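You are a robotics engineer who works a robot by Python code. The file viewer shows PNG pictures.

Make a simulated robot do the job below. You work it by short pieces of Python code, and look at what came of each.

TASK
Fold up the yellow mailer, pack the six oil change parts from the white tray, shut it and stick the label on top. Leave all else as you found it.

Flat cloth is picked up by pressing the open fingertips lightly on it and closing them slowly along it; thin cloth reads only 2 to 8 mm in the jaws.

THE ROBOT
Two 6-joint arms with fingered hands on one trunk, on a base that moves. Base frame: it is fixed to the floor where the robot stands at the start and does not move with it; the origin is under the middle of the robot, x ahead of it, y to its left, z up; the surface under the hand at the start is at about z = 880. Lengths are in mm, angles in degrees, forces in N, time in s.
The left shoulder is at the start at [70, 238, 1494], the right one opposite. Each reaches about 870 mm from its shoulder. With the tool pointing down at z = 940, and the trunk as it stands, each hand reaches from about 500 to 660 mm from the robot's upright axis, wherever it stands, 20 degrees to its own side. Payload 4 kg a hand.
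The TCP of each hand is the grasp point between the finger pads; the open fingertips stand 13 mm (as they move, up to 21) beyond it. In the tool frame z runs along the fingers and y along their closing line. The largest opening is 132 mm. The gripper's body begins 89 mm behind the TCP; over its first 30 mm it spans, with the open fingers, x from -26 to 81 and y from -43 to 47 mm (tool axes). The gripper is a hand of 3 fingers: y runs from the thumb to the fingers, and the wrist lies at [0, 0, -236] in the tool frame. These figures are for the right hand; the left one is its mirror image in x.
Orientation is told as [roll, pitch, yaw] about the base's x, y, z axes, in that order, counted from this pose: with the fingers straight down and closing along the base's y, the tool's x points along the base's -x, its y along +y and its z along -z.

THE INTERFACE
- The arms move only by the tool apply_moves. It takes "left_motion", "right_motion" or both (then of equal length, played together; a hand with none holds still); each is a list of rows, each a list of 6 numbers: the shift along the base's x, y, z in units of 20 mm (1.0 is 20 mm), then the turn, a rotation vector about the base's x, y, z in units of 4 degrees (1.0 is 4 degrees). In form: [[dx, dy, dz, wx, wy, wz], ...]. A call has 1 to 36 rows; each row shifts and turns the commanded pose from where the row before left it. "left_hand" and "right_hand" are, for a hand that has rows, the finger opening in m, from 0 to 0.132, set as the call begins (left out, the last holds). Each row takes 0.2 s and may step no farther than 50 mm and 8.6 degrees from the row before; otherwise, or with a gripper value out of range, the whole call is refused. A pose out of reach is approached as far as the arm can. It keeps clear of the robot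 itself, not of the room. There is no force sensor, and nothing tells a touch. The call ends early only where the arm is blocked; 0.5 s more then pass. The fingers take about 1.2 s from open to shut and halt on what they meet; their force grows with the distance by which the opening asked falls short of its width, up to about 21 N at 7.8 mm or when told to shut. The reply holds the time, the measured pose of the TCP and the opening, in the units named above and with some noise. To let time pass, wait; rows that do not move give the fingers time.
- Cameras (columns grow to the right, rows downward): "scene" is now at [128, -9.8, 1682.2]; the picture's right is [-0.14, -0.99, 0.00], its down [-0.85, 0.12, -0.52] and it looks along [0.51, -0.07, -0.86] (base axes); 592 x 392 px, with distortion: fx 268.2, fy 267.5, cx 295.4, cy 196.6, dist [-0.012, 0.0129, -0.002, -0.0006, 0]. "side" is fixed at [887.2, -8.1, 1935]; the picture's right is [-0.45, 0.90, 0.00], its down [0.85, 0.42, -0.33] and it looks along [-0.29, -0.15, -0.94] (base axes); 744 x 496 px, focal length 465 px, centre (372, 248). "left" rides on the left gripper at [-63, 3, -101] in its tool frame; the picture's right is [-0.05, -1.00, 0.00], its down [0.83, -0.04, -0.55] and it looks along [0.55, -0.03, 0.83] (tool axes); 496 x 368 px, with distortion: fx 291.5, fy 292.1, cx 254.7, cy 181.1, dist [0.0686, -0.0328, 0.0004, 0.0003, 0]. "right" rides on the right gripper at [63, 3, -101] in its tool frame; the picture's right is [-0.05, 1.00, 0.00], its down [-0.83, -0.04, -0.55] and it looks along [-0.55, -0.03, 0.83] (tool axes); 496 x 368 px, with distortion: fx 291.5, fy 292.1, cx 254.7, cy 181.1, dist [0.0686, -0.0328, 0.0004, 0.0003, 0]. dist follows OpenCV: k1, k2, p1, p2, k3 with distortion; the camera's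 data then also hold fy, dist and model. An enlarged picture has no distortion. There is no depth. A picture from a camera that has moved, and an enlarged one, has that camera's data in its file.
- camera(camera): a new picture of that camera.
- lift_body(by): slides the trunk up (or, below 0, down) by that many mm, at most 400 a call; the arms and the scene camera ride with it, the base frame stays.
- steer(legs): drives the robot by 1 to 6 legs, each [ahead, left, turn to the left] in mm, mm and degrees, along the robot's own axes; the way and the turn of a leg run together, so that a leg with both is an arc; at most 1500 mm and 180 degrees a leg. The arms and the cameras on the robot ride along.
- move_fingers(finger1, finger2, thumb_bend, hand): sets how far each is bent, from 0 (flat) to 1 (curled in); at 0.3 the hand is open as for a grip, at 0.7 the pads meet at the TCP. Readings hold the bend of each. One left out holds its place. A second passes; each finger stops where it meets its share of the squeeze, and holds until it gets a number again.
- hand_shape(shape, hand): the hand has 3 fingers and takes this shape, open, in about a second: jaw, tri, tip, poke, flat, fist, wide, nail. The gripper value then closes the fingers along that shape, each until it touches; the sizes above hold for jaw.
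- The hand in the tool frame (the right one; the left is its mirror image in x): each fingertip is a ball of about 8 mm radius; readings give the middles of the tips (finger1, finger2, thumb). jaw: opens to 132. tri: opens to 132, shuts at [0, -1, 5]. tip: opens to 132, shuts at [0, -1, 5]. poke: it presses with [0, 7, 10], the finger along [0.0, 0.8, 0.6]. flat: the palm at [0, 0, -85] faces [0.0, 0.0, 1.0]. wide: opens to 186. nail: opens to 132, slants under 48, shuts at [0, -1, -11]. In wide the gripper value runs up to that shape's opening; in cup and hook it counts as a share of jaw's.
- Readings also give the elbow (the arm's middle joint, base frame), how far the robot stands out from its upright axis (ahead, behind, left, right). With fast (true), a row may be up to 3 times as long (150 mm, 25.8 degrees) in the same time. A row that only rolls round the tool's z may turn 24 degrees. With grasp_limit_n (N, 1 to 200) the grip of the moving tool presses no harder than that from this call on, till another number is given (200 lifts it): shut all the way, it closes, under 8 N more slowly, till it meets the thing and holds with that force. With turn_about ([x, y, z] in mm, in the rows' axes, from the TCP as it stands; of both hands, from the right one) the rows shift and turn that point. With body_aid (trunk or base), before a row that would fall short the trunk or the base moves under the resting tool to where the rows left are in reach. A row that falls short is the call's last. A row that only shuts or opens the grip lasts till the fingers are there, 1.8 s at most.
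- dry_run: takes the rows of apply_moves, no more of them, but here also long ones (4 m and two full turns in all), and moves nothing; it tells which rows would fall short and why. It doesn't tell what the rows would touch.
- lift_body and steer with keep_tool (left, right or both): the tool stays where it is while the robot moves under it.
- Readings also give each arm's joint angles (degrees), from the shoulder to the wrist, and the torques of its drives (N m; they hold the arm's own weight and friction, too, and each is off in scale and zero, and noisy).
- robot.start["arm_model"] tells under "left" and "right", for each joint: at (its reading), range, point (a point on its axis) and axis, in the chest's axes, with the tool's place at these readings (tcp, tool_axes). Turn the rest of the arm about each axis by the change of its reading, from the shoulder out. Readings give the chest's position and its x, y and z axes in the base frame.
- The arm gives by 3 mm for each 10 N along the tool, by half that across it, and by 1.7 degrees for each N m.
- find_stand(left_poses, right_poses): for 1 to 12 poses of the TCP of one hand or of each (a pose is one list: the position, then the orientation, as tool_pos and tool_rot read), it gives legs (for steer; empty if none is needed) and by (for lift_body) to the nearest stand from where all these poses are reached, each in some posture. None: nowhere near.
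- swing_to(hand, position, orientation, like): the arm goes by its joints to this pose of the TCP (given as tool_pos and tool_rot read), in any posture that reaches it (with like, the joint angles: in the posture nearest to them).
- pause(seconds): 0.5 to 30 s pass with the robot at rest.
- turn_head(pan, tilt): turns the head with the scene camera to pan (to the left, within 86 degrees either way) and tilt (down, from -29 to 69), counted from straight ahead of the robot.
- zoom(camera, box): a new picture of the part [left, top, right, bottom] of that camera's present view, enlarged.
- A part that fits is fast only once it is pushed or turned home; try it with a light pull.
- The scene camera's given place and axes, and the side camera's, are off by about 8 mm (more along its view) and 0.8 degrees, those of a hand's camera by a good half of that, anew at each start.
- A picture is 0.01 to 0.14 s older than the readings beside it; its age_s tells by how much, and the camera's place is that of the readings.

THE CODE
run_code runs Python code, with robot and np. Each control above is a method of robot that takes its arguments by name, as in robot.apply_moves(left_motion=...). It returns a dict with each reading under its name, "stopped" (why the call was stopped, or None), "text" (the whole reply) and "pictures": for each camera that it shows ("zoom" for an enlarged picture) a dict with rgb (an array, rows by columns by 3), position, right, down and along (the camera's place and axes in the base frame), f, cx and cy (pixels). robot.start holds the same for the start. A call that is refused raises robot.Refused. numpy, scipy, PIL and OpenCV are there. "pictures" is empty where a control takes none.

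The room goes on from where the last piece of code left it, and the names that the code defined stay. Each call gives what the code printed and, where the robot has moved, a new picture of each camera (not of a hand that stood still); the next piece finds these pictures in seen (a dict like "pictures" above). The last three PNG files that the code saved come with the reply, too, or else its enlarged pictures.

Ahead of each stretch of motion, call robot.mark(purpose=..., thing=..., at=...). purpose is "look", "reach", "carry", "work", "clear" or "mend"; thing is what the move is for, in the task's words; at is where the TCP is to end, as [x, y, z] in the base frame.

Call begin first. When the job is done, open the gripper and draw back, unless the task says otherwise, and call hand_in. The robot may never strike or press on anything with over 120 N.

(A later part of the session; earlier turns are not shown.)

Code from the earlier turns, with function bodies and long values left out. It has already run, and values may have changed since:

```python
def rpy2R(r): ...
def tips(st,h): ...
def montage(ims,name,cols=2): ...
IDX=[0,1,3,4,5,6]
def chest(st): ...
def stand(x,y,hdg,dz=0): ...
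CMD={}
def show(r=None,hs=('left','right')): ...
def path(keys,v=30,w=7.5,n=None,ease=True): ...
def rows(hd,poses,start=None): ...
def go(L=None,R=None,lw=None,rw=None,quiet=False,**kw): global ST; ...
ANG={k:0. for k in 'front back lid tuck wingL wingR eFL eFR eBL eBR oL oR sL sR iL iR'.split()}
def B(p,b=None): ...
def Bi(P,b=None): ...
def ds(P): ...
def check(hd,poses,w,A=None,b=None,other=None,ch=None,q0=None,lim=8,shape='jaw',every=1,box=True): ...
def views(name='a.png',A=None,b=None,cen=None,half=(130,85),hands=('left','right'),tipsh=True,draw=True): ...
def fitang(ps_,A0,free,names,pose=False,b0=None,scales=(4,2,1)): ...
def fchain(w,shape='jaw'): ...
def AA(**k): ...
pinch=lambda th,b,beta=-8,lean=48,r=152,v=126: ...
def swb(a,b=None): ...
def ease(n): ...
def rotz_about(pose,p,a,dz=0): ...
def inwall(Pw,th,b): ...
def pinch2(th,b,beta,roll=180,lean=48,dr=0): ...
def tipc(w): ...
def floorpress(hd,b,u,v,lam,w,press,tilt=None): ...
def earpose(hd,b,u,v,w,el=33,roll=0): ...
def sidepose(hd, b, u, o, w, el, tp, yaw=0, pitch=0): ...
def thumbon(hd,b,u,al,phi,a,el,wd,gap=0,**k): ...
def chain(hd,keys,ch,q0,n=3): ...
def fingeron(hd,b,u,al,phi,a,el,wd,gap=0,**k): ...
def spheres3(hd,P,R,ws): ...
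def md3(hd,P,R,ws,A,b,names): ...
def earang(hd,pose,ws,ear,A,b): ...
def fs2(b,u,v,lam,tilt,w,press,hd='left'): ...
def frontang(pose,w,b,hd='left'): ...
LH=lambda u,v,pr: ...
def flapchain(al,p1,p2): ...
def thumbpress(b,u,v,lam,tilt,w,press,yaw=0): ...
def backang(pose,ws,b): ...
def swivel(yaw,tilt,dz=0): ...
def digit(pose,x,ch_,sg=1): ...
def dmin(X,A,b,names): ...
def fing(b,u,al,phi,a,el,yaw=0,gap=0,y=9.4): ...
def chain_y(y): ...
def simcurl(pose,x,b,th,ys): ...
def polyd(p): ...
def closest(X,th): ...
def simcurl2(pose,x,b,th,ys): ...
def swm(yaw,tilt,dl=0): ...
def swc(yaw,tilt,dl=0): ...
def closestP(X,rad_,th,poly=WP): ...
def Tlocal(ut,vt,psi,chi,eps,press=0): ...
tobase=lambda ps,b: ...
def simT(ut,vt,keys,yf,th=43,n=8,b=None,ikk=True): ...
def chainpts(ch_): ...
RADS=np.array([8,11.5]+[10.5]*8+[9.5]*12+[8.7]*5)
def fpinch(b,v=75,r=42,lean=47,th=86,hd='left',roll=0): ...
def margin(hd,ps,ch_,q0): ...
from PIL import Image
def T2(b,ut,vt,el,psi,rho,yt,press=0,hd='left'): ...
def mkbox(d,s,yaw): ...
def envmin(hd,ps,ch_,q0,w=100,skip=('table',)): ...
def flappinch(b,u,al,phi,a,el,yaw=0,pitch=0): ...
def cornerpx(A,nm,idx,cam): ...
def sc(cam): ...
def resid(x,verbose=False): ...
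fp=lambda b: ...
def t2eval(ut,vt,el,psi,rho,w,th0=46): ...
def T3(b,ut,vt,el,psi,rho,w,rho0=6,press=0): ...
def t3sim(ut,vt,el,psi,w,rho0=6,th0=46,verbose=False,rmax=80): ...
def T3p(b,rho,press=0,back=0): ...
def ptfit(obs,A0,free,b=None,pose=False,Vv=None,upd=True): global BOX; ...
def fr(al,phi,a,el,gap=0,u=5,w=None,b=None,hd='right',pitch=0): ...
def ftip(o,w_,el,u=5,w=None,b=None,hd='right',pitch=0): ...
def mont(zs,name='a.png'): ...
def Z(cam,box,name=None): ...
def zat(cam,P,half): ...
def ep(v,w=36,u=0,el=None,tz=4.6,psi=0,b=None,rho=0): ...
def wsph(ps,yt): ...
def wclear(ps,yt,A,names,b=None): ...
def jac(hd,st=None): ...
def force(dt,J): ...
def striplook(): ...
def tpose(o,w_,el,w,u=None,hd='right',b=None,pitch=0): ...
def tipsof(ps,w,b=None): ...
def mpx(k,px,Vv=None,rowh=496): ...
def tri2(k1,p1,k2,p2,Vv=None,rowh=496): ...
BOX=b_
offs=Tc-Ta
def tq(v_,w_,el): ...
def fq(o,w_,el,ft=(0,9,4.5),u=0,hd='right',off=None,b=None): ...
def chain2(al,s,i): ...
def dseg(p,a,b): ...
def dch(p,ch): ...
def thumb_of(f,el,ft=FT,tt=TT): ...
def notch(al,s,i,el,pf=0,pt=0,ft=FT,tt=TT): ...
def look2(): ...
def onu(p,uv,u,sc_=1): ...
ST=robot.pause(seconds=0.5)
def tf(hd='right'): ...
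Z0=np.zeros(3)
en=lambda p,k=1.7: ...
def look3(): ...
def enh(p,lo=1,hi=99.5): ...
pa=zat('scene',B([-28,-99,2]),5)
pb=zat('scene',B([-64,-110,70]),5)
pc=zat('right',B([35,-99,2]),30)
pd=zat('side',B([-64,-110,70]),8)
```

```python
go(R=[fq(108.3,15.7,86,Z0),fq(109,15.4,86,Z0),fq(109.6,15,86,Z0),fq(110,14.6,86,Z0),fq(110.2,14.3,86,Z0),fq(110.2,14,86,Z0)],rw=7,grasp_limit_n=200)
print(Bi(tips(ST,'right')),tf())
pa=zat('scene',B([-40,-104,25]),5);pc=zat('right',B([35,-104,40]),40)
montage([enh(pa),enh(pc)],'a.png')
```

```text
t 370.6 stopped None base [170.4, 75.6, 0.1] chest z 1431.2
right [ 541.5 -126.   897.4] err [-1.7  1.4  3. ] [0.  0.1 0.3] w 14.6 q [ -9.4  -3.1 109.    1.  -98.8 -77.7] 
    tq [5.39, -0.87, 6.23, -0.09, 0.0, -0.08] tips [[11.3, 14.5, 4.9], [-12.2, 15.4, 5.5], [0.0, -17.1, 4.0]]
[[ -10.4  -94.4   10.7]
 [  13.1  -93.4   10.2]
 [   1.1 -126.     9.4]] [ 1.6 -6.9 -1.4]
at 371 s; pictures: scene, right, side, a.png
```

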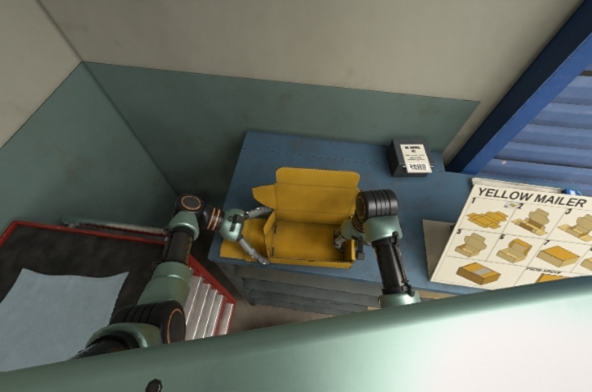

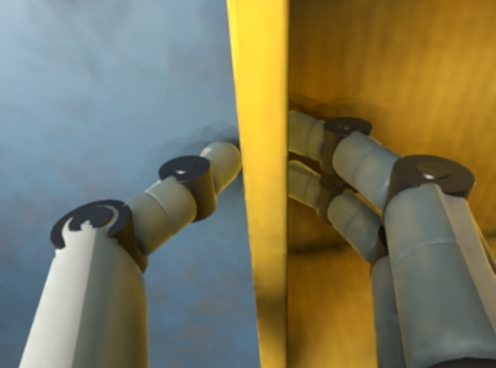

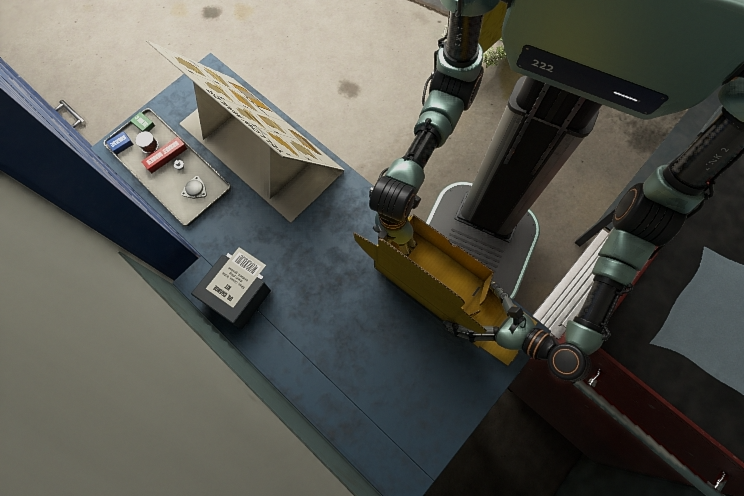

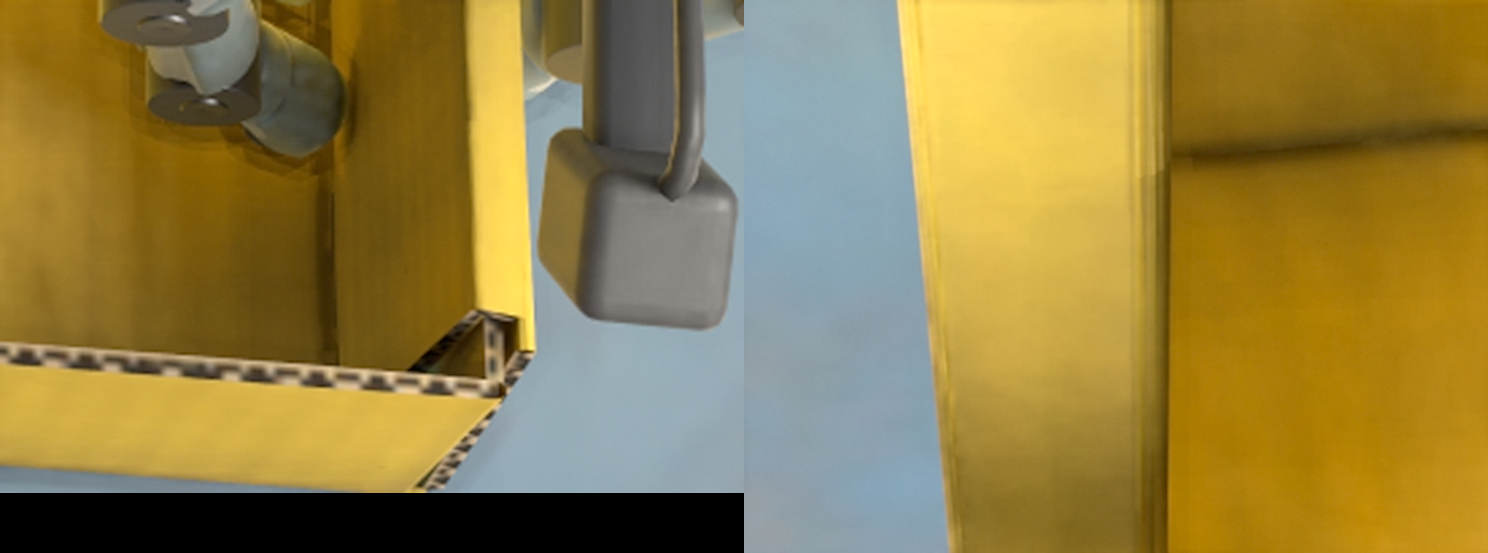

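```python
go(R=[fq(111.5,14,86,Z0),fq(112.8,14,86,Z0),fq(113.8,14,86,Z0)])
print(Bi(tips(ST,'right')),tf())
pa=zat('scene',B([-40,-104,25]),5);pc=zat('right',B([35,-104,40]),40)
montage([enh(pa),enh(pc)],'a.png')
```

```text
t 372.0 stopped None base [170.4, 75.6, 0.1] chest z 1431.2
right [ 539.5 -129.9  897.4] err [-2.9  1.   3. ] [-0.1  0.2  0.3] w 14.1 q [ -9.5  -2.3 109.    1.8 -98.8 -77.4] 
    tq [6.02, 0.23, 7.14, 0.02, -0.06, 0.06] tips [[12.3, 15.4, 4.9], [-12.2, 15.4, 5.5], [0.0, -17.1, 4.0]]
[[ -12.5  -97.8   10.8]
 [  12.   -97.6   10.1]
 [  -0.  -130.2    9.4]] [ 1.6 -4.9 -4.3]
at 373 s; pictures: scene, right, side, a.png
```

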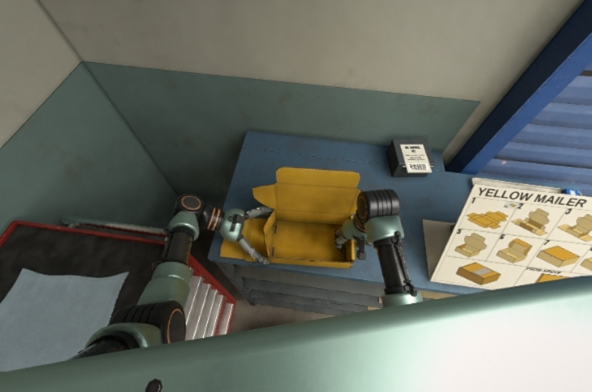

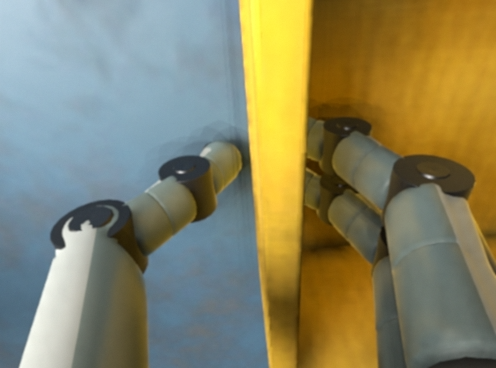

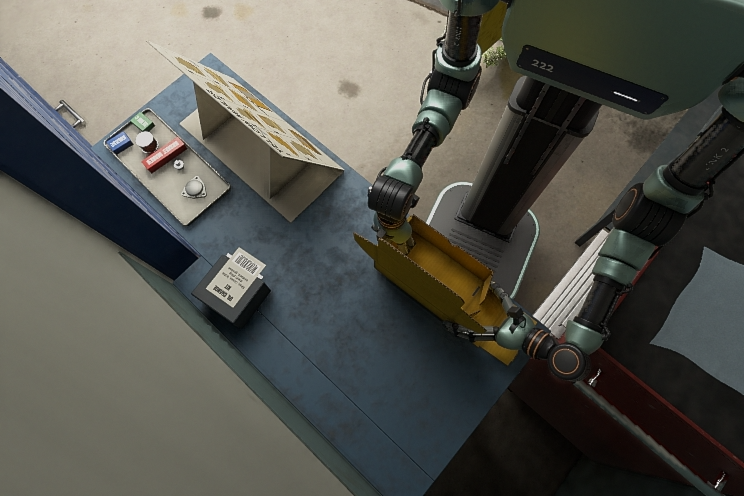

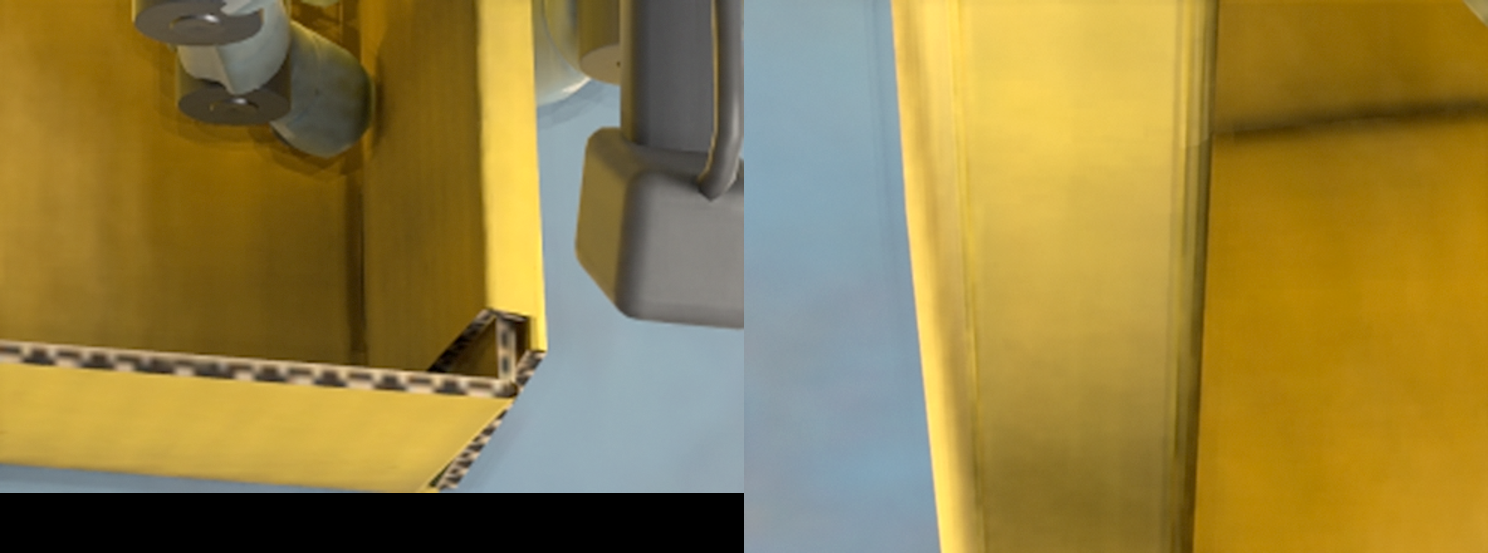

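```python
go(R=[fq(115,14,86,Z0),fq(116,14,86,Z0),fq(117,14,86,Z0)])
print(Bi(tips(ST,'right')),tf())
pa=zat('scene',B([-40,-104,25]),5);pc=zat('right',B([35,-104,40]),40)
montage([enh(pa),enh(pc)],'a.png')
```

```text
t 375.6 stopped None base [170.4, 75.6, 0.1] chest z 1431.2
right [ 539.7 -132.7  897.1] err [-2.   1.4  2.7] [0.  0.1 0.3] w 13.8 q [ -9.5  -1.5 109.    2.6 -98.7 -77.2] 
    tq [6.23, 1.08, 6.68, -0.3, -0.07, -0.02] tips [[11.9, 15.1, 5.4], [-12.2, 15.4, 5.5], [0.0, -17.1, 4.0]]
[[ -11.3 -100.7   10. ]
 [  12.8 -100.3    9.9]
 [   0.8 -132.9    9.1]] [ 0.2 -3.6 -2.4]
at 376 s; pictures: scene, right, side, a.png
```

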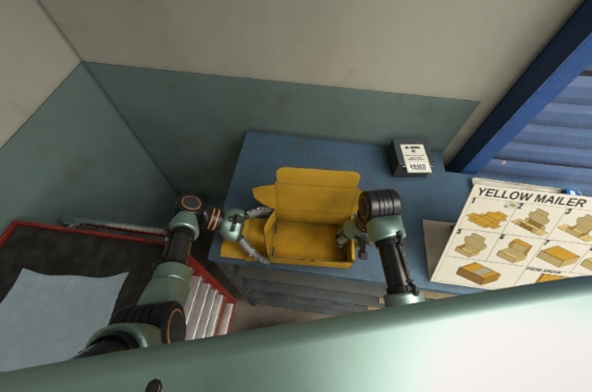

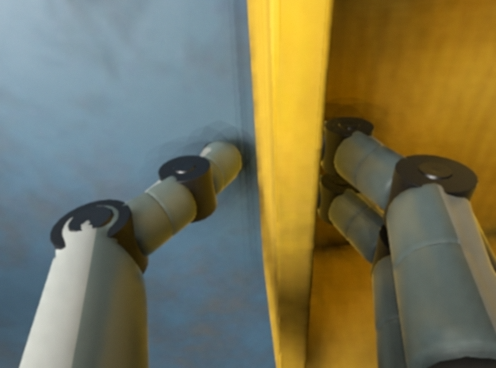

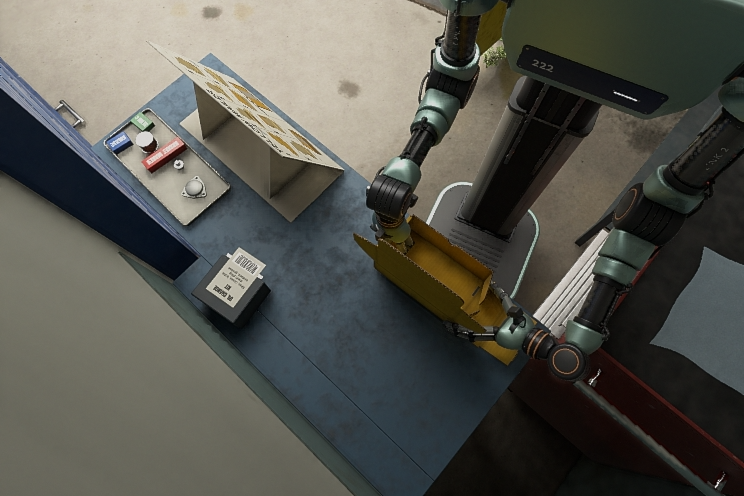

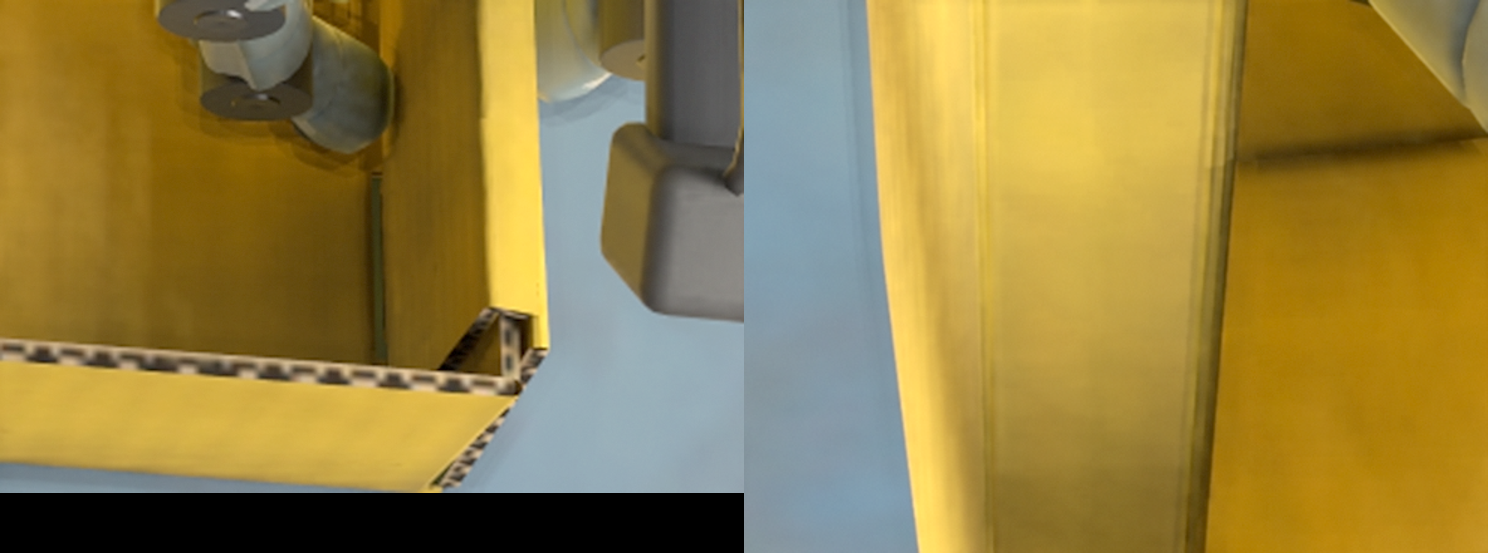

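```python
print(np.round(fchain(14),1), RADS)
FF=np.array([12,15.4,5.])
def lp(u,o,w_,th,yaw=7,el=90,ft=FF,hd='right',b=None,off=None):
    off=offs if off is None else off
    return sidepose(hd,b or BOX,u+off[0],o,w_+off[2],el,ft,yaw=yaw,pitch=-th)
print(Bi(CMD['right'][0]+CMD['right'][1]@FF)-offs)
q=np.array(ST['right_joint angles'])
for k in [lp(-10,97,10.5,5,3,87),lp(0,95,10.5,18,6,88),lp(15,95,10.5,32,8,90),lp(15,101,10.5,39,8,90),lp(15,101,10.5,42,10,90)]:
    r=envmin('right',k,chest(ST),q);q=r[-1];print(r,Bi(k[0]+k[1]@[27,0,-85]),Bi(k[0]+k[1]@[52,3,-108]))
pa=zat('scene',ST['left_tool_pos']-rpy2R(ST['left_tool_rot'])[:,2]*90,25);pb=zat('side',ST['left_tool_pos']-rpy2R(ST['left_tool_rot'])[:,2]*90,30)
montage([enh(pa),enh(pb)],'a.png')
```

```text
[[ 30.  -88. ]
 [ 47.6 -44.6]
 [ 29.8 -14.5]
 [ 15.5   3.9]] [ 8.  11.5 10.5 10.5 10.5 10.5 10.5 10.5 10.5 10.5  9.5  9.5  9.5  9.5  9.5  9.5  9.5  9.5  9.5  9.5  9.5  9.5  8.7  8.7  8.7  8.7  8.7]
[ -12.  -101.3   10.1]
(5, 161, 'sign', 'th', array([-11.4,  -4.5,   0. , 110.1,  -2.2, -93.4, -81.5])) [ -28.7 -118.2   95.5] [ -55.6 -117.9  116.4]
(2, 164, 'sign', 'th', array([-19.1,  -7.7,   0. , 114.9,  -6.4, -77.6, -86.6])) [ -36.8 -117.8   88.5] [ -67.7 -118.9  102.7]
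(0, 165, 'sign', 'th', array([-26.1,  -9.9,   0. , 115.7,  -9.3, -57.4, -89.2])) [ -39.7 -118.7   76.5] [ -73.2 -120.3   82.7]
(1, 158, 'sign', 'th', array([-30.5,  -8.8,   0. , 115.6,  -8.6, -45.9, -88.4])) [ -47.5 -125.8   68.6] [ -81.5 -127.5   70.8]
(2, 157, 'sign', 'th', array([-31.9,  -7.5,   0. , 115.1,  -6.2, -41. , -90.4])) [ -49.7 -128.6   65. ] [ -83.6 -131.5   65.3]
at 379 s; pictures: a.png
```

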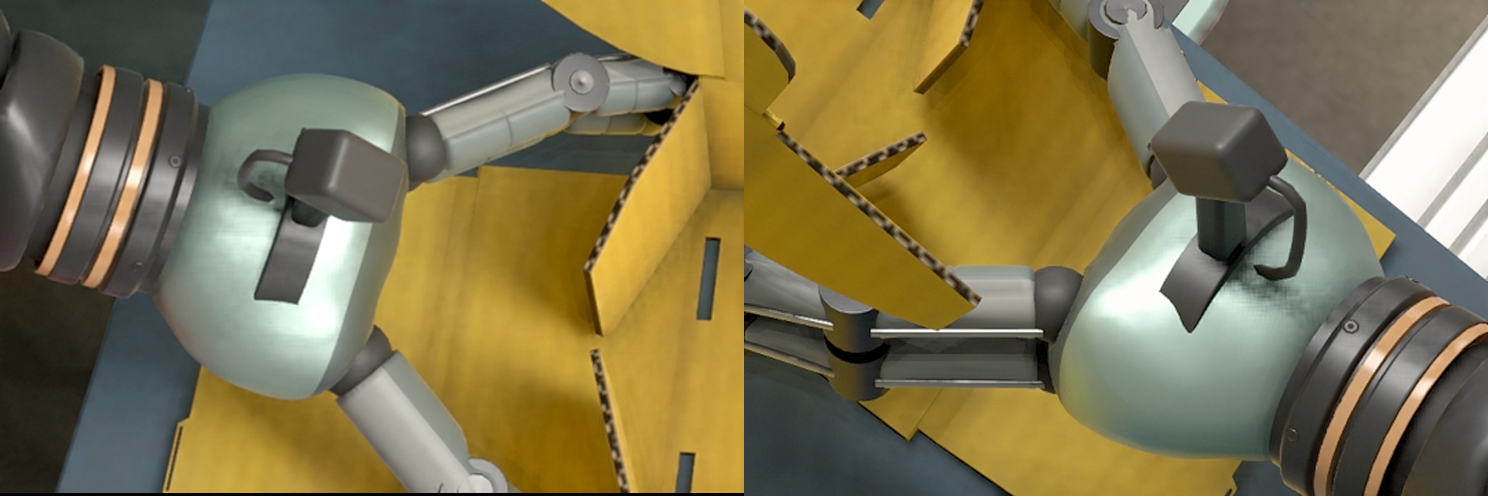

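```python
bS=dict(c=B([0,-2.3,0]),yaw=BOX['yaw'])
ks=[CMD['right'],lp(-10,94,10.5,5,3,86,b=bS),lp(5,93,10.5,18,6,86,b=bS),lp(24,93,10.5,32,6,86,b=bS),lp(26,96,10.5,40,5,88,b=bS),lp(26,98.7,10.5,44,5,90,b=bS),lp(26,98.7,10.5,48,5,90,b=bS)]
q=np.array(ST['right_joint angles'])
A=AA(oR=90,sR=69,iR=111)
check('right',ks[1:],14,A=A,b=bS,lim=10)
ps=path(ks,v=10,w=5)
r=robot.dry_run(right_motion=rows('right',ps));print(r['text'])
```

```text
0 [ 545 -129  896] [-11  -4 110   0 -93 -81]  table:thtip:3 base:f1tip:1 eBR:thtip:4 eFR:f1tip:8 oR:thtip:1 iR:f1tip:4
1 [ 560 -131  898] [-18  -5 114  -2 -78 -86]  table:f1tip:4 base:f1tip:1 front:cam:7 eBR:thtip:2 eFR:cam:9 oR:thtip:-0 sR:cam:7 iR:f1tip:5
2 [ 576 -135  901] [-25  -6 115  -3 -58 -87]  table:f1tip:4 base:f1tip:1 front:cam:-9 eBR:thtip:2 eFR:cam:-8 oR:cam:-10 sR:cam:-8 iR:cam:-3
3 [ 575 -138  902] [-29  -8 114  -9 -45 -86]  table:f1tip:4 base:f1tip:0 front:cam:-8 eBR:thtip:5 eFR:cam:-8 oR:cam:-7 sR:cam:1 iR:cam:1
4 [ 574 -140  903] [-31 -10 113 -13 -38 -84] IK!2 table:f1tip:4 base:f1tip:0 front:cam:-5 eBR:f1tip:3 eFR:cam:-5 oR:cam:-4 sR:palm:1 iR:f1tip:-1
5 [ 573 -140  903] [-33 -10 112 -15 -31 -82] IK!2 table:f1tip:4 base:f1tip:0 front:cam:-3 eBR:f1tip:3 eFR:cam:-3 oR:palm:-2 sR:palm:-5 iR:palm:-5
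right hand would fall short: row 11 (row 11: the arm would meet the robot's body; short by 2.0 mm and 4.0 degrees; the last pose is in reach with the trunk moved by 50.0 mm; with body_aid the robot looks for a place from which the rows are in reach)
right fingertips at the last pose, as now bent (base frame): [[568.0, -125.0, 894.0], [584.0, -127.0, 912.0], [572.0, -156.0, 903.0]]
at 381 s; pictures: scene, side
```

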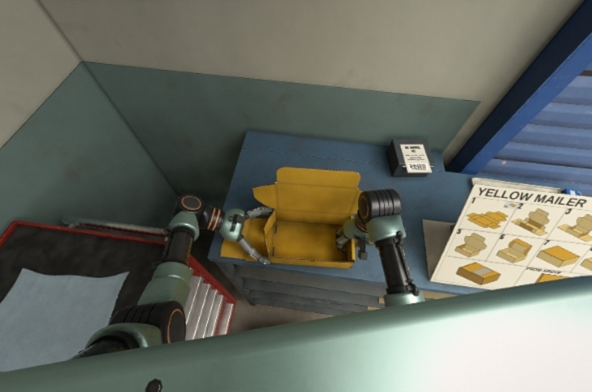

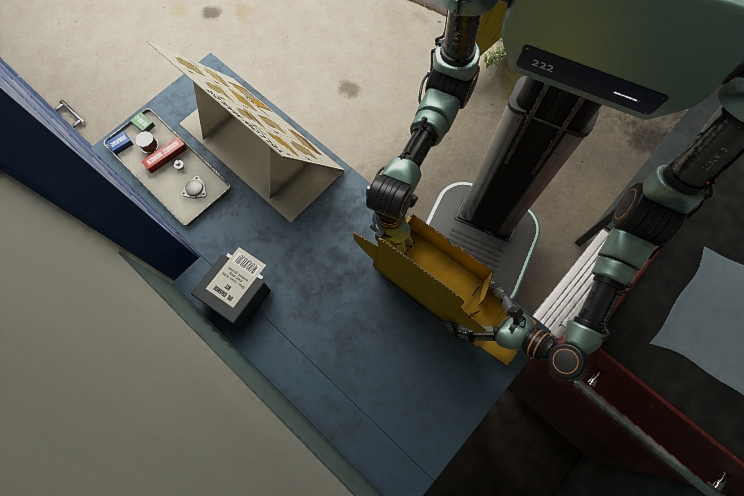

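```python
ch2=stand(170.4,110.6,0.1,-62)
print(envmin('left',CMD['left'],ch2,np.array(ST['left_joint angles'])),envmin('right',lp(17.5,98.7,10.5,48,4,90,b=bS),ch2,np.array(ST['right_joint angles'])),ds(np.array([170.4,110.6,0])))
show()
robot.mark(purpose='work',thing='yellow mailer: right side wall, room for the palm press',at=[round(float(x)) for x in ST['right_tool_pos']])
ST=robot.steer(legs=[[0,35,0]],keep_tool='both');show()
print(Bi(tips(ST,'right'),bS),Bi(tips(ST,'left'),bS))
pa=zat('scene',B([-40,-104,25]),5);pc=zat('scene',B([0,100,25]),40)
montage([enh(pa),enh(pc)],'a.png')
```

```text
(4, 22, 'chest', 'fore', array([ 15.6,  -6. ,   0. ,  56. ,  56.3, -90.4, -33.4])) (6, 156, 'sign', 'th', array([-34.4,  -4. ,   0. , 113.2, -13.7, -31.5, -76.2])) [-333.4  271.1    0. ]
t 375.6 stopped None base [170.4, 75.6, 0.1] chest z 1431.2
left [597.7  87.8 906.5] err [-1.   0.3  2.4] [ 0.4  0.9 -0.5] w 129.7 q [ 15.4  -2.9  57.8  58.4 -93.4 -32.8] 
    tq [8.19, -0.03, 4.34, -0.26, 0.49, -0.32] tips [[-11.8, 78.4, 2.4], [12.1, 69.3, 5.4], [0.2, -74.8, 3.3]]
right [ 539.7 -132.7  897.1] err [-2.   1.4  2.7] [0.  0.1 0.3] w 13.8 q [ -9.5  -1.5 109.    2.6 -98.7 -77.2] 
    tq [6.23, 1.08, 6.68, -0.3, -0.07, -0.02] tips [[11.9, 15.1, 5.4], [-12.2, 15.4, 5.5], [0.0, -17.1, 4.0]]
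t 382.6 stopped None base [171.6, 116.7, 0.2] chest z 1432.4
left [598.1  87.1 905.4] err [-0.6 -0.4  1.3] [ 0.5  0.8 -0.2] w 129.7 q [ 15.7  -6.7  56.7  55.3 -91.  -32.1] 
    tq [8.43, -0.61, 4.48, -0.5, 0.58, -0.37] tips [[-11.8, 78.4, 2.4], [12.1, 69.3, 5.4], [0.4, -73.8, 3.6]]
right [ 539.9 -134.3  895.9] err [-1.8 -0.2  1.5] [0.  0.1 0.4] w 14.1 q [ -9.6   6.7 108.8  10.7 -98.1 -74.6] 
    tq [5.82, 1.42, 6.76, 0.05, -0.16, 0.0] tips [[11.9, 14.7, 6.5], [-12.2, 15.4, 5.5], [0.0, -17.1, 4.0]]
[[ -10.7 -100.3    7.7]
 [  13.4  -99.5    8.7]
 [   1.4 -132.1    7.9]] [[ 83.1  97.8  46.5]
 [ 79.3 106.4  22.5]
 [-62.9 118.4   6.9]]
at 383 s; pictures: scene, side, a.png
```

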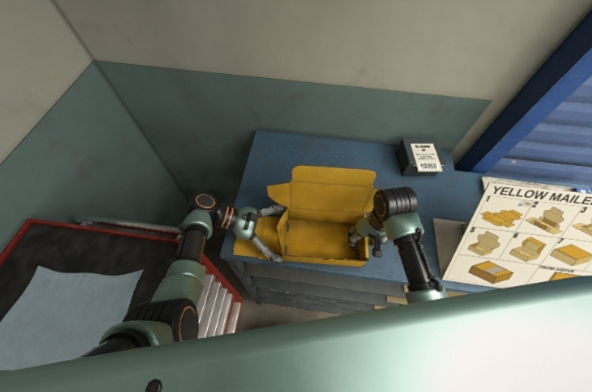

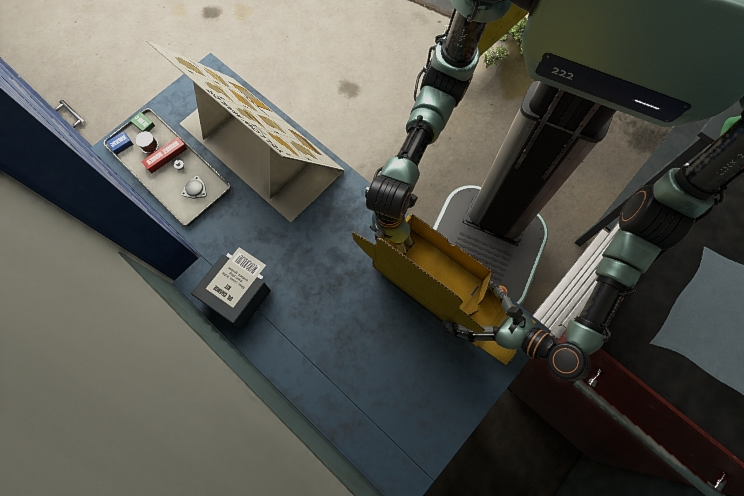

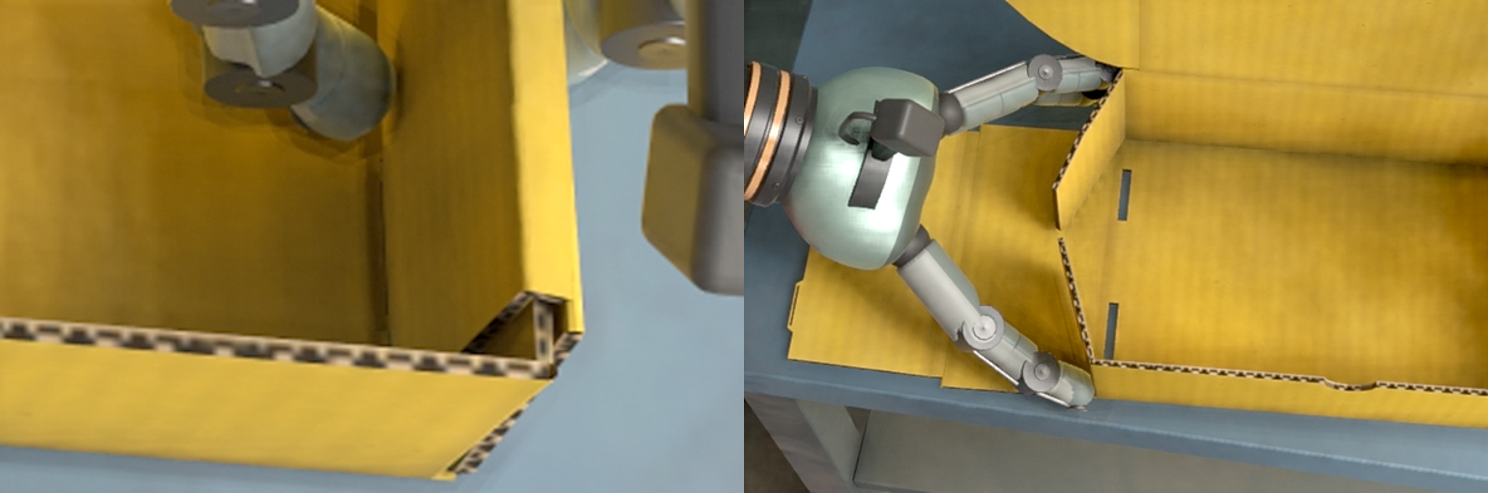

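```python
ANG.update(oR=90,sR=69,iR=108,front=86)
V=views('a.png',draw=False,tipsh=False)
A_,b_=fitang([V['side'],V['scene']],dict(ANG),['back'],['lid','tuck','wingR','wingL','iL','oL','front'],pose=True,b0=bS,scales=(3,2,1))
print(Bi(b_['c']),b_['yaw'])
V=views('a.png',A=A_,b=b_,cen=B([0,-60,40]),half=(75,50),hands=('right','left'))
```

```text
{'back': 86.3} [564.5 -23.7 -12.9] inliers 0.5
[ 0.8 -4.4  0. ] -12.924111434476648
at 387 s; pictures: a.png
```

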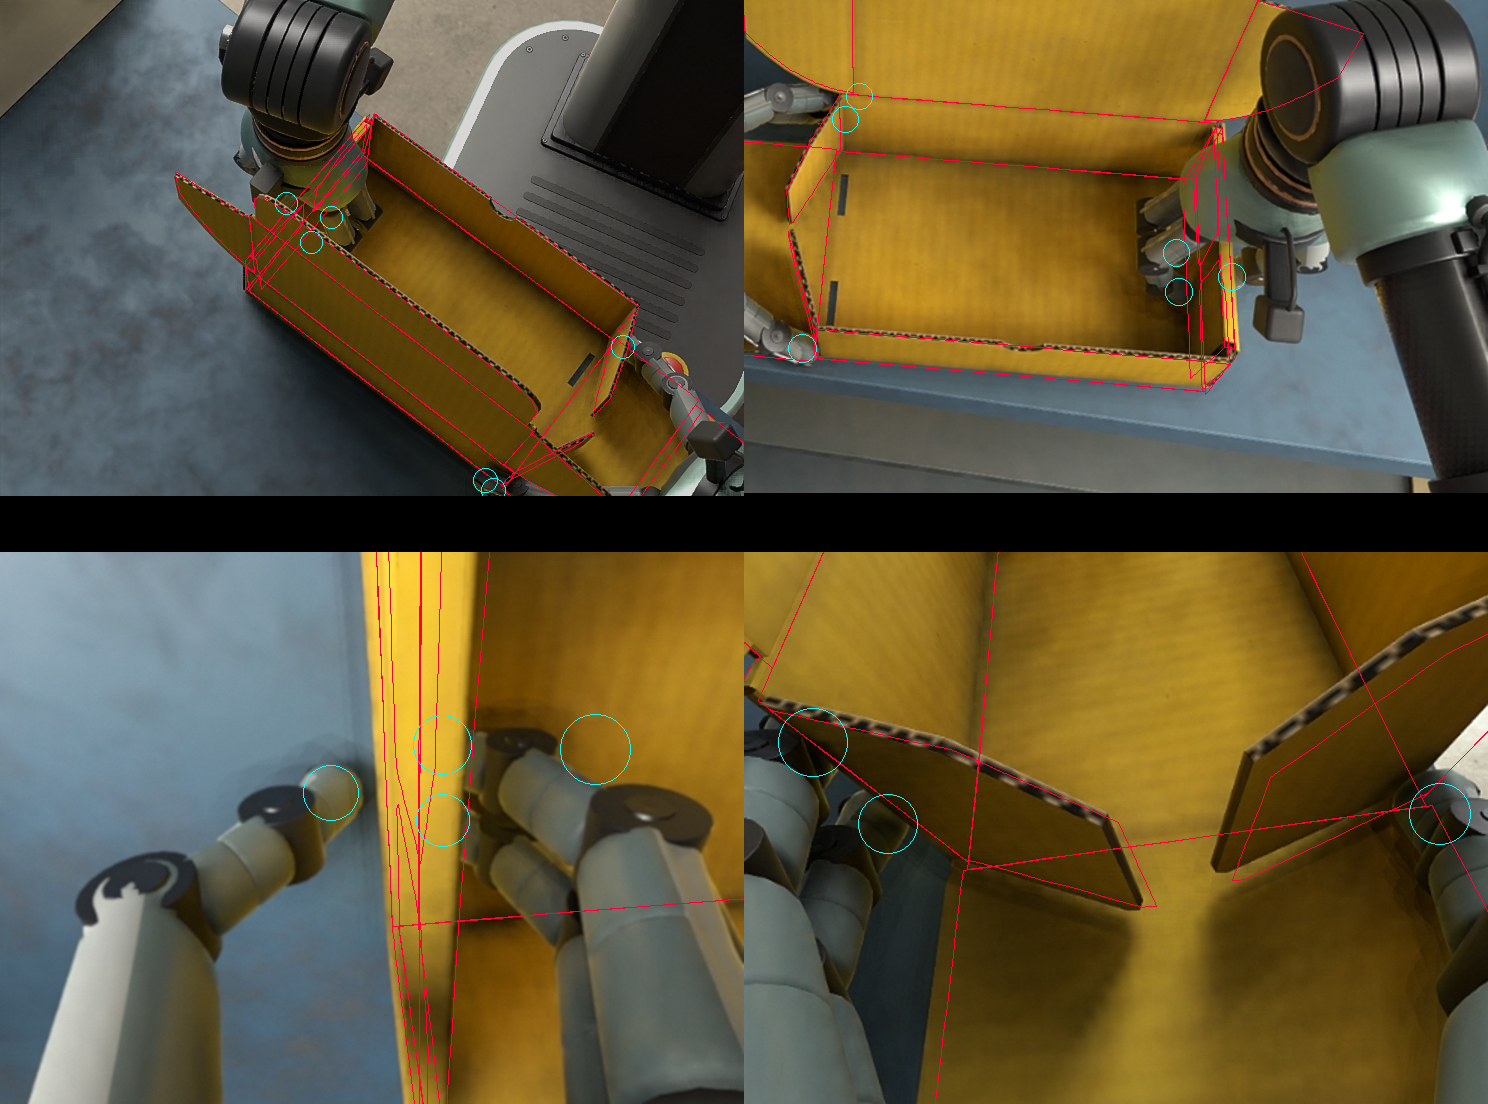

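```python
BOX=b_;ANG.update(back=86.3)
print(Bi(CMD['right'][0]+CMD['right'][1]@FF)-offs)
ks=[CMD['right'],lp(-11.5,93,11.5,10,1,87),lp(-10,92,11.5,30,2,89),lp(1,92,11.5,40,2,90),lp(17.5,92,11.5,42,2,90)]
ps=path(ks,v=9,w=5.5)
check('right',ps,14,A=AA(iR=103),lim=6)
r=robot.dry_run(right_motion=rows('right',ps+[lp(17.5,98,10.5,48,2,90)]));print(r['text'])
```

```text
[-12.5 -97.   10.1]
0 [ 542 -133  895] [-11   5 109   8 -95 -75]  table:thtip:3 base:f1tip:1 eFR:f1tip:6 oR:thtip:4 iR:f1tip:-6
1 [ 543 -131  897] [-14   4 112   5 -90 -76]  table:thtip:5 base:f1tip:1 eBR:thtip:4 oR:thtip:1 iR:f1tip:-4
2 [ 543 -130  899] [-17   2 115   2 -85 -77]  table:f1tip:5 base:f1tip:2 eBR:thtip:3 oR:thtip:0 iR:f1tip:-3
3 [ 543 -129  900] [-21   0 117  -1 -78 -78]  table:f1tip:5 base:f1tip:2 eBR:thtip:3 eFR:thtip:6 oR:thtip:-0 iR:f1tip:-3
4 [ 542 -129  901] [-24  -1 118  -4 -71 -79]  table:f1tip:5 base:f1tip:2 eBR:thtip:2 eFR:thtip:6 oR:thtip:-0 iR:f1tip:-3
5 [ 542 -129  902] [-28  -3 119  -6 -64 -80]  table:f1tip:5 base:f1tip:2 eBR:thtip:2 eFR:thtip:6 oR:thtip:-0 iR:f1tip:-2
6 [ 543 -129  902] [-31  -4 119  -9 -56 -80]  table:f1tip:5 base:f1tip:2 eBR:thtip:2 oR:thtip:-0 iR:f1tip:-2
7 [ 548 -130  903] [-32  -5 118 -11 -48 -79]  table:f1tip:5 base:f1tip:2 eBR:thtip:2 oR:thtip:-0 iR:f1tip:-2
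8 [ 554 -131  904] [-33  -6 116 -13 -44 -78]  table:f1tip:5 base:f1tip:1 eBR:thtip:2 oR:thtip:-0 sR:palm:5 iR:f1tip:-2
9 [ 562 -133  904] [-32  -5 115 -13 -43 -77]  table:f1tip:5 base:f1tip:1 front:cam:4 eBR:thtip:2 eFR:cam:4 oR:thtip:-0 sR:palm:4 iR:f1tip:-2
10 [ 566 -134  904] [-31  -5 115 -13 -42 -76]  table:f1tip:5 base:f1tip:1 front:cam:-0 eBR:thtip:2 eFR:cam:-0 oR:thtip:-0 sR:palm:3 iR:f1tip:-2
every row is in reach
right fingertips at the last pose, as now bent (base frame): [[562.0, -124.0, 893.0], [578.0, -127.0, 911.0], [563.0, -156.0, 903.0]]
at 387 s; pictures: scene, side
```

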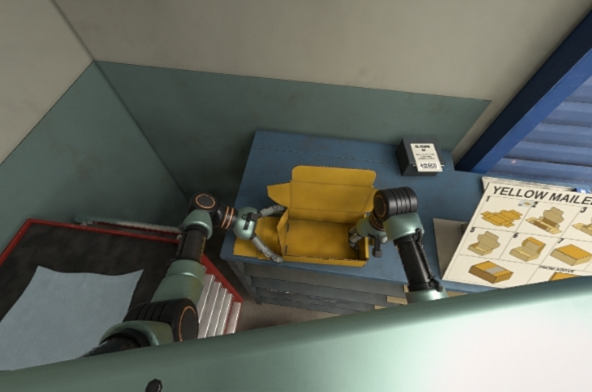

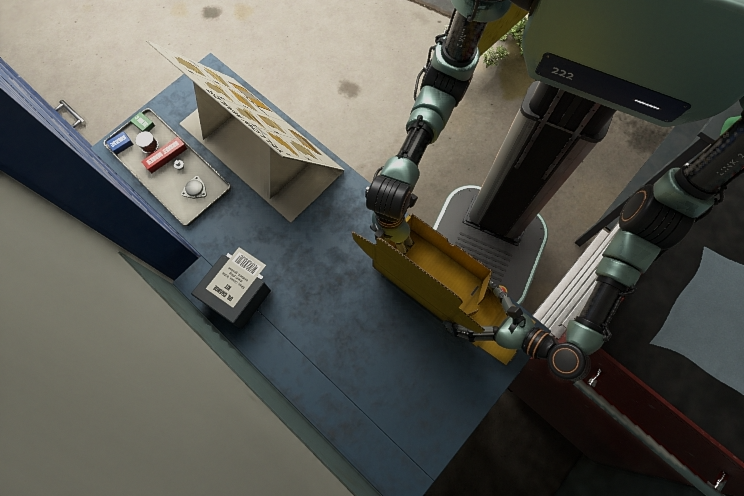

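```python
ks=[CMD['right'],lp(-12,94.5,11.5,10,1,87),lp(-10,94,11.5,28,2,89),lp(1,94,11.5,35,2,90),lp(17.5,94,11.5,37,2,90)]
ps=path(ks,v=8,w=5.5)
robot.mark(purpose='work',thing='yellow mailer: right side wall, press its top down with the palm',at=[round(float(x)) for x in ps[-1][0]])
go(R=ps)
print(Bi(tips(ST,'right')))
V=views('a.png',cen=B([-30,-100,50]),half=(45,28),hands=('right','left'))
```

```text
t 389.5 stopped None base [171.6, 116.7, 0.2] chest z 1432.4
right [ 566.3 -136.6  906.9] err [-0.6 -0.3  3.8] [-0.1  0.2  0.5] w 14.8 q [-29.4  -3.4 117.4 -10.1 -51.7 -78.3] 
    tq [0.67, -0.93, 7.2, -0.16, 0.57, -0.07] tips [[12.7, 15.7, 4.6], [-12.2, 15.4, 5.5], [0.0, -17.1, 4.0]]
[[  18.9  -94.3   12.8]
 [  39.4  -93.6   27. ]
 [  30.2 -126.6   20.9]]
at 390 s; pictures: scene, right, side, a.png
```

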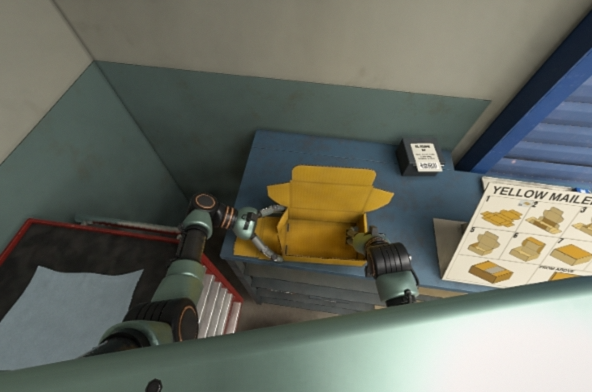

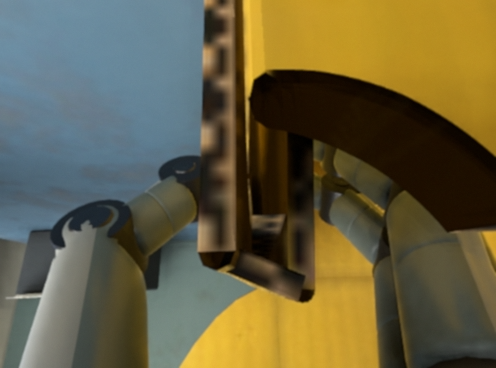

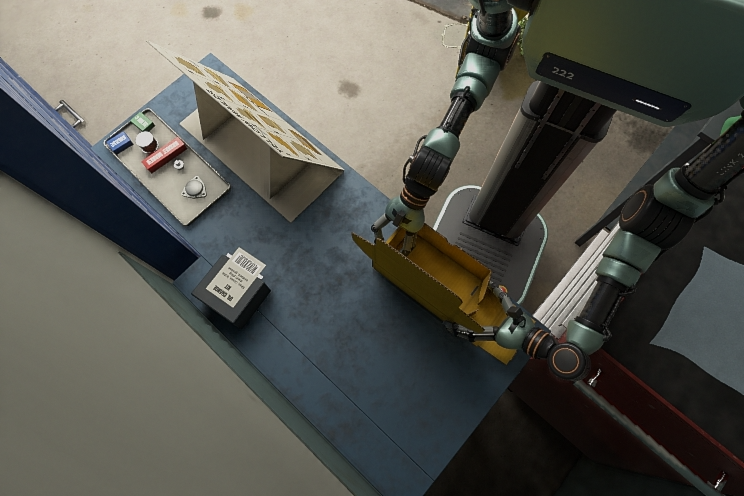

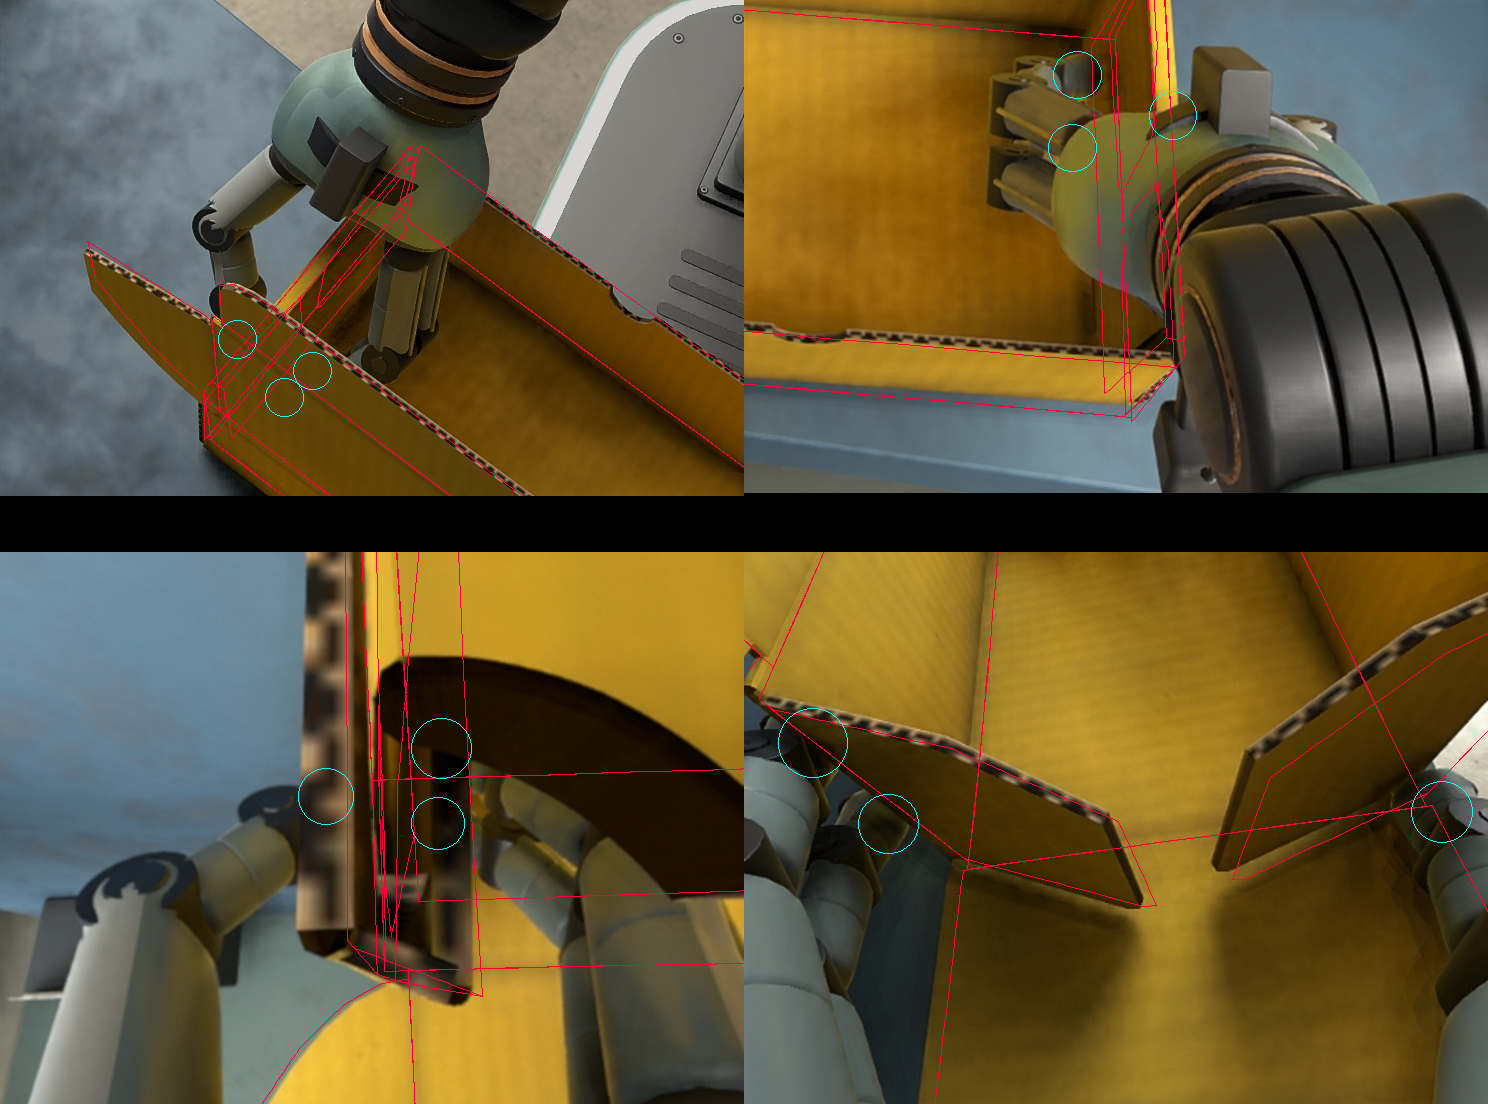

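```python
FC=np.array([12,0,5.])
print(Bi(CMD['right'][0]+CMD['right'][1]@FC)-offs)
free=np.array([ST['right_joint torques'][i] for i in IDX])
ks=[CMD['right'],lp(17.5,110,11,41,2,90,FC),lp(17.5,110,10.5,45,2,90,FC)]
go(R=path(ks,n=5,ease=False),rw=0,grasp_limit_n=12)
print(Bi(tips(ST,'right')),tf())
```

```text
[  18.  -109.4   11.5]
t 393.9 stopped None base [171.6, 116.7, 0.2] chest z 1432.4
right [ 564.3 -135.9  906. ] err [-0.4  0.6  3.1] [-0.   0.3  0.6] w 9.0 q [-33.6  -4.6 115.6 -14.1 -38.1 -75.8] 
    tq [-0.75, -2.02, 7.07, 0.28, 0.79, -0.06] tips [[11.9, 9.9, 3.5], [-12.4, 9.8, 4.6], [-0.1, -10.4, 2.6]]
[[  18.5  -99.8   12.3]
 [  36.5  -99.    28.6]
 [  27.3 -119.7   21.4]] [ 4.7 -3.2 -2.2]
at 394 s; pictures: scene, right, side
```

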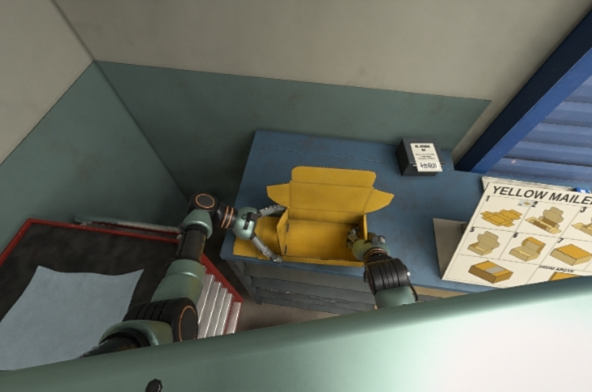

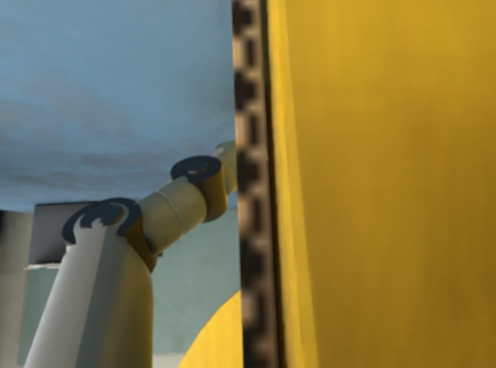

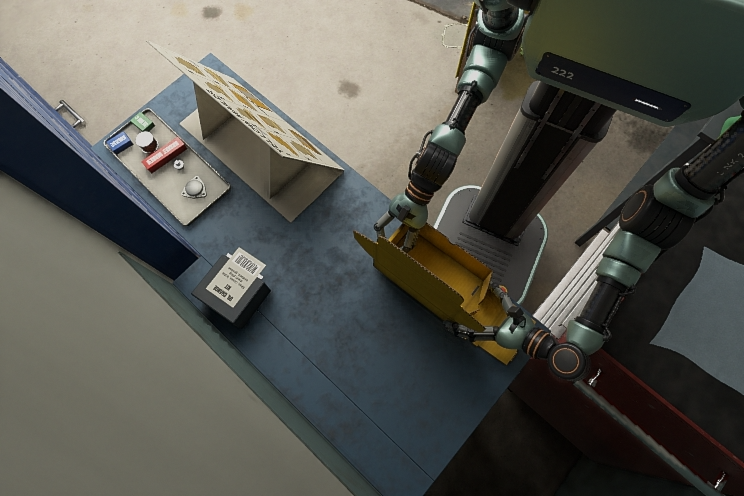

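```python
free=np.array([ST['right_joint torques'][i] for i in IDX])
go(R=[lp(17.5,110,10,47,2,90,FC),lp(17.5,110,9.5,49,2,90,FC)])
print(Bi(tips(ST,'right')),tf())
pa=zat('side',B([-40,-108,70]),14);pb=zat('scene',B([0,-104,40]),14)
montage([enh(pa),enh(pb)],'a.png')
```

```text
t 394.6 stopped None base [171.6, 116.7, 0.2] chest z 1432.4
right [ 563.2 -136.   906. ] err [-0.6  0.3  3.7] [-0.2  0.3  0.4] w 8.8 q [-35.1  -5.  114.1 -17.3 -31.3 -73.2] 
    tq [-1.28, -0.86, 6.66, 0.2, 0.36, -0.15] tips [[11.9, 9.9, 3.5], [-11.8, 11.0, 3.8], [-0.1, -10.4, 2.6]]
[[  18.2 -100.1   11.9]
 [  34.   -98.2   29.5]
 [  26.3 -120.    21.6]] [-0.7  4.   1.2]
at 395 s; pictures: scene, right, side, a.png
```

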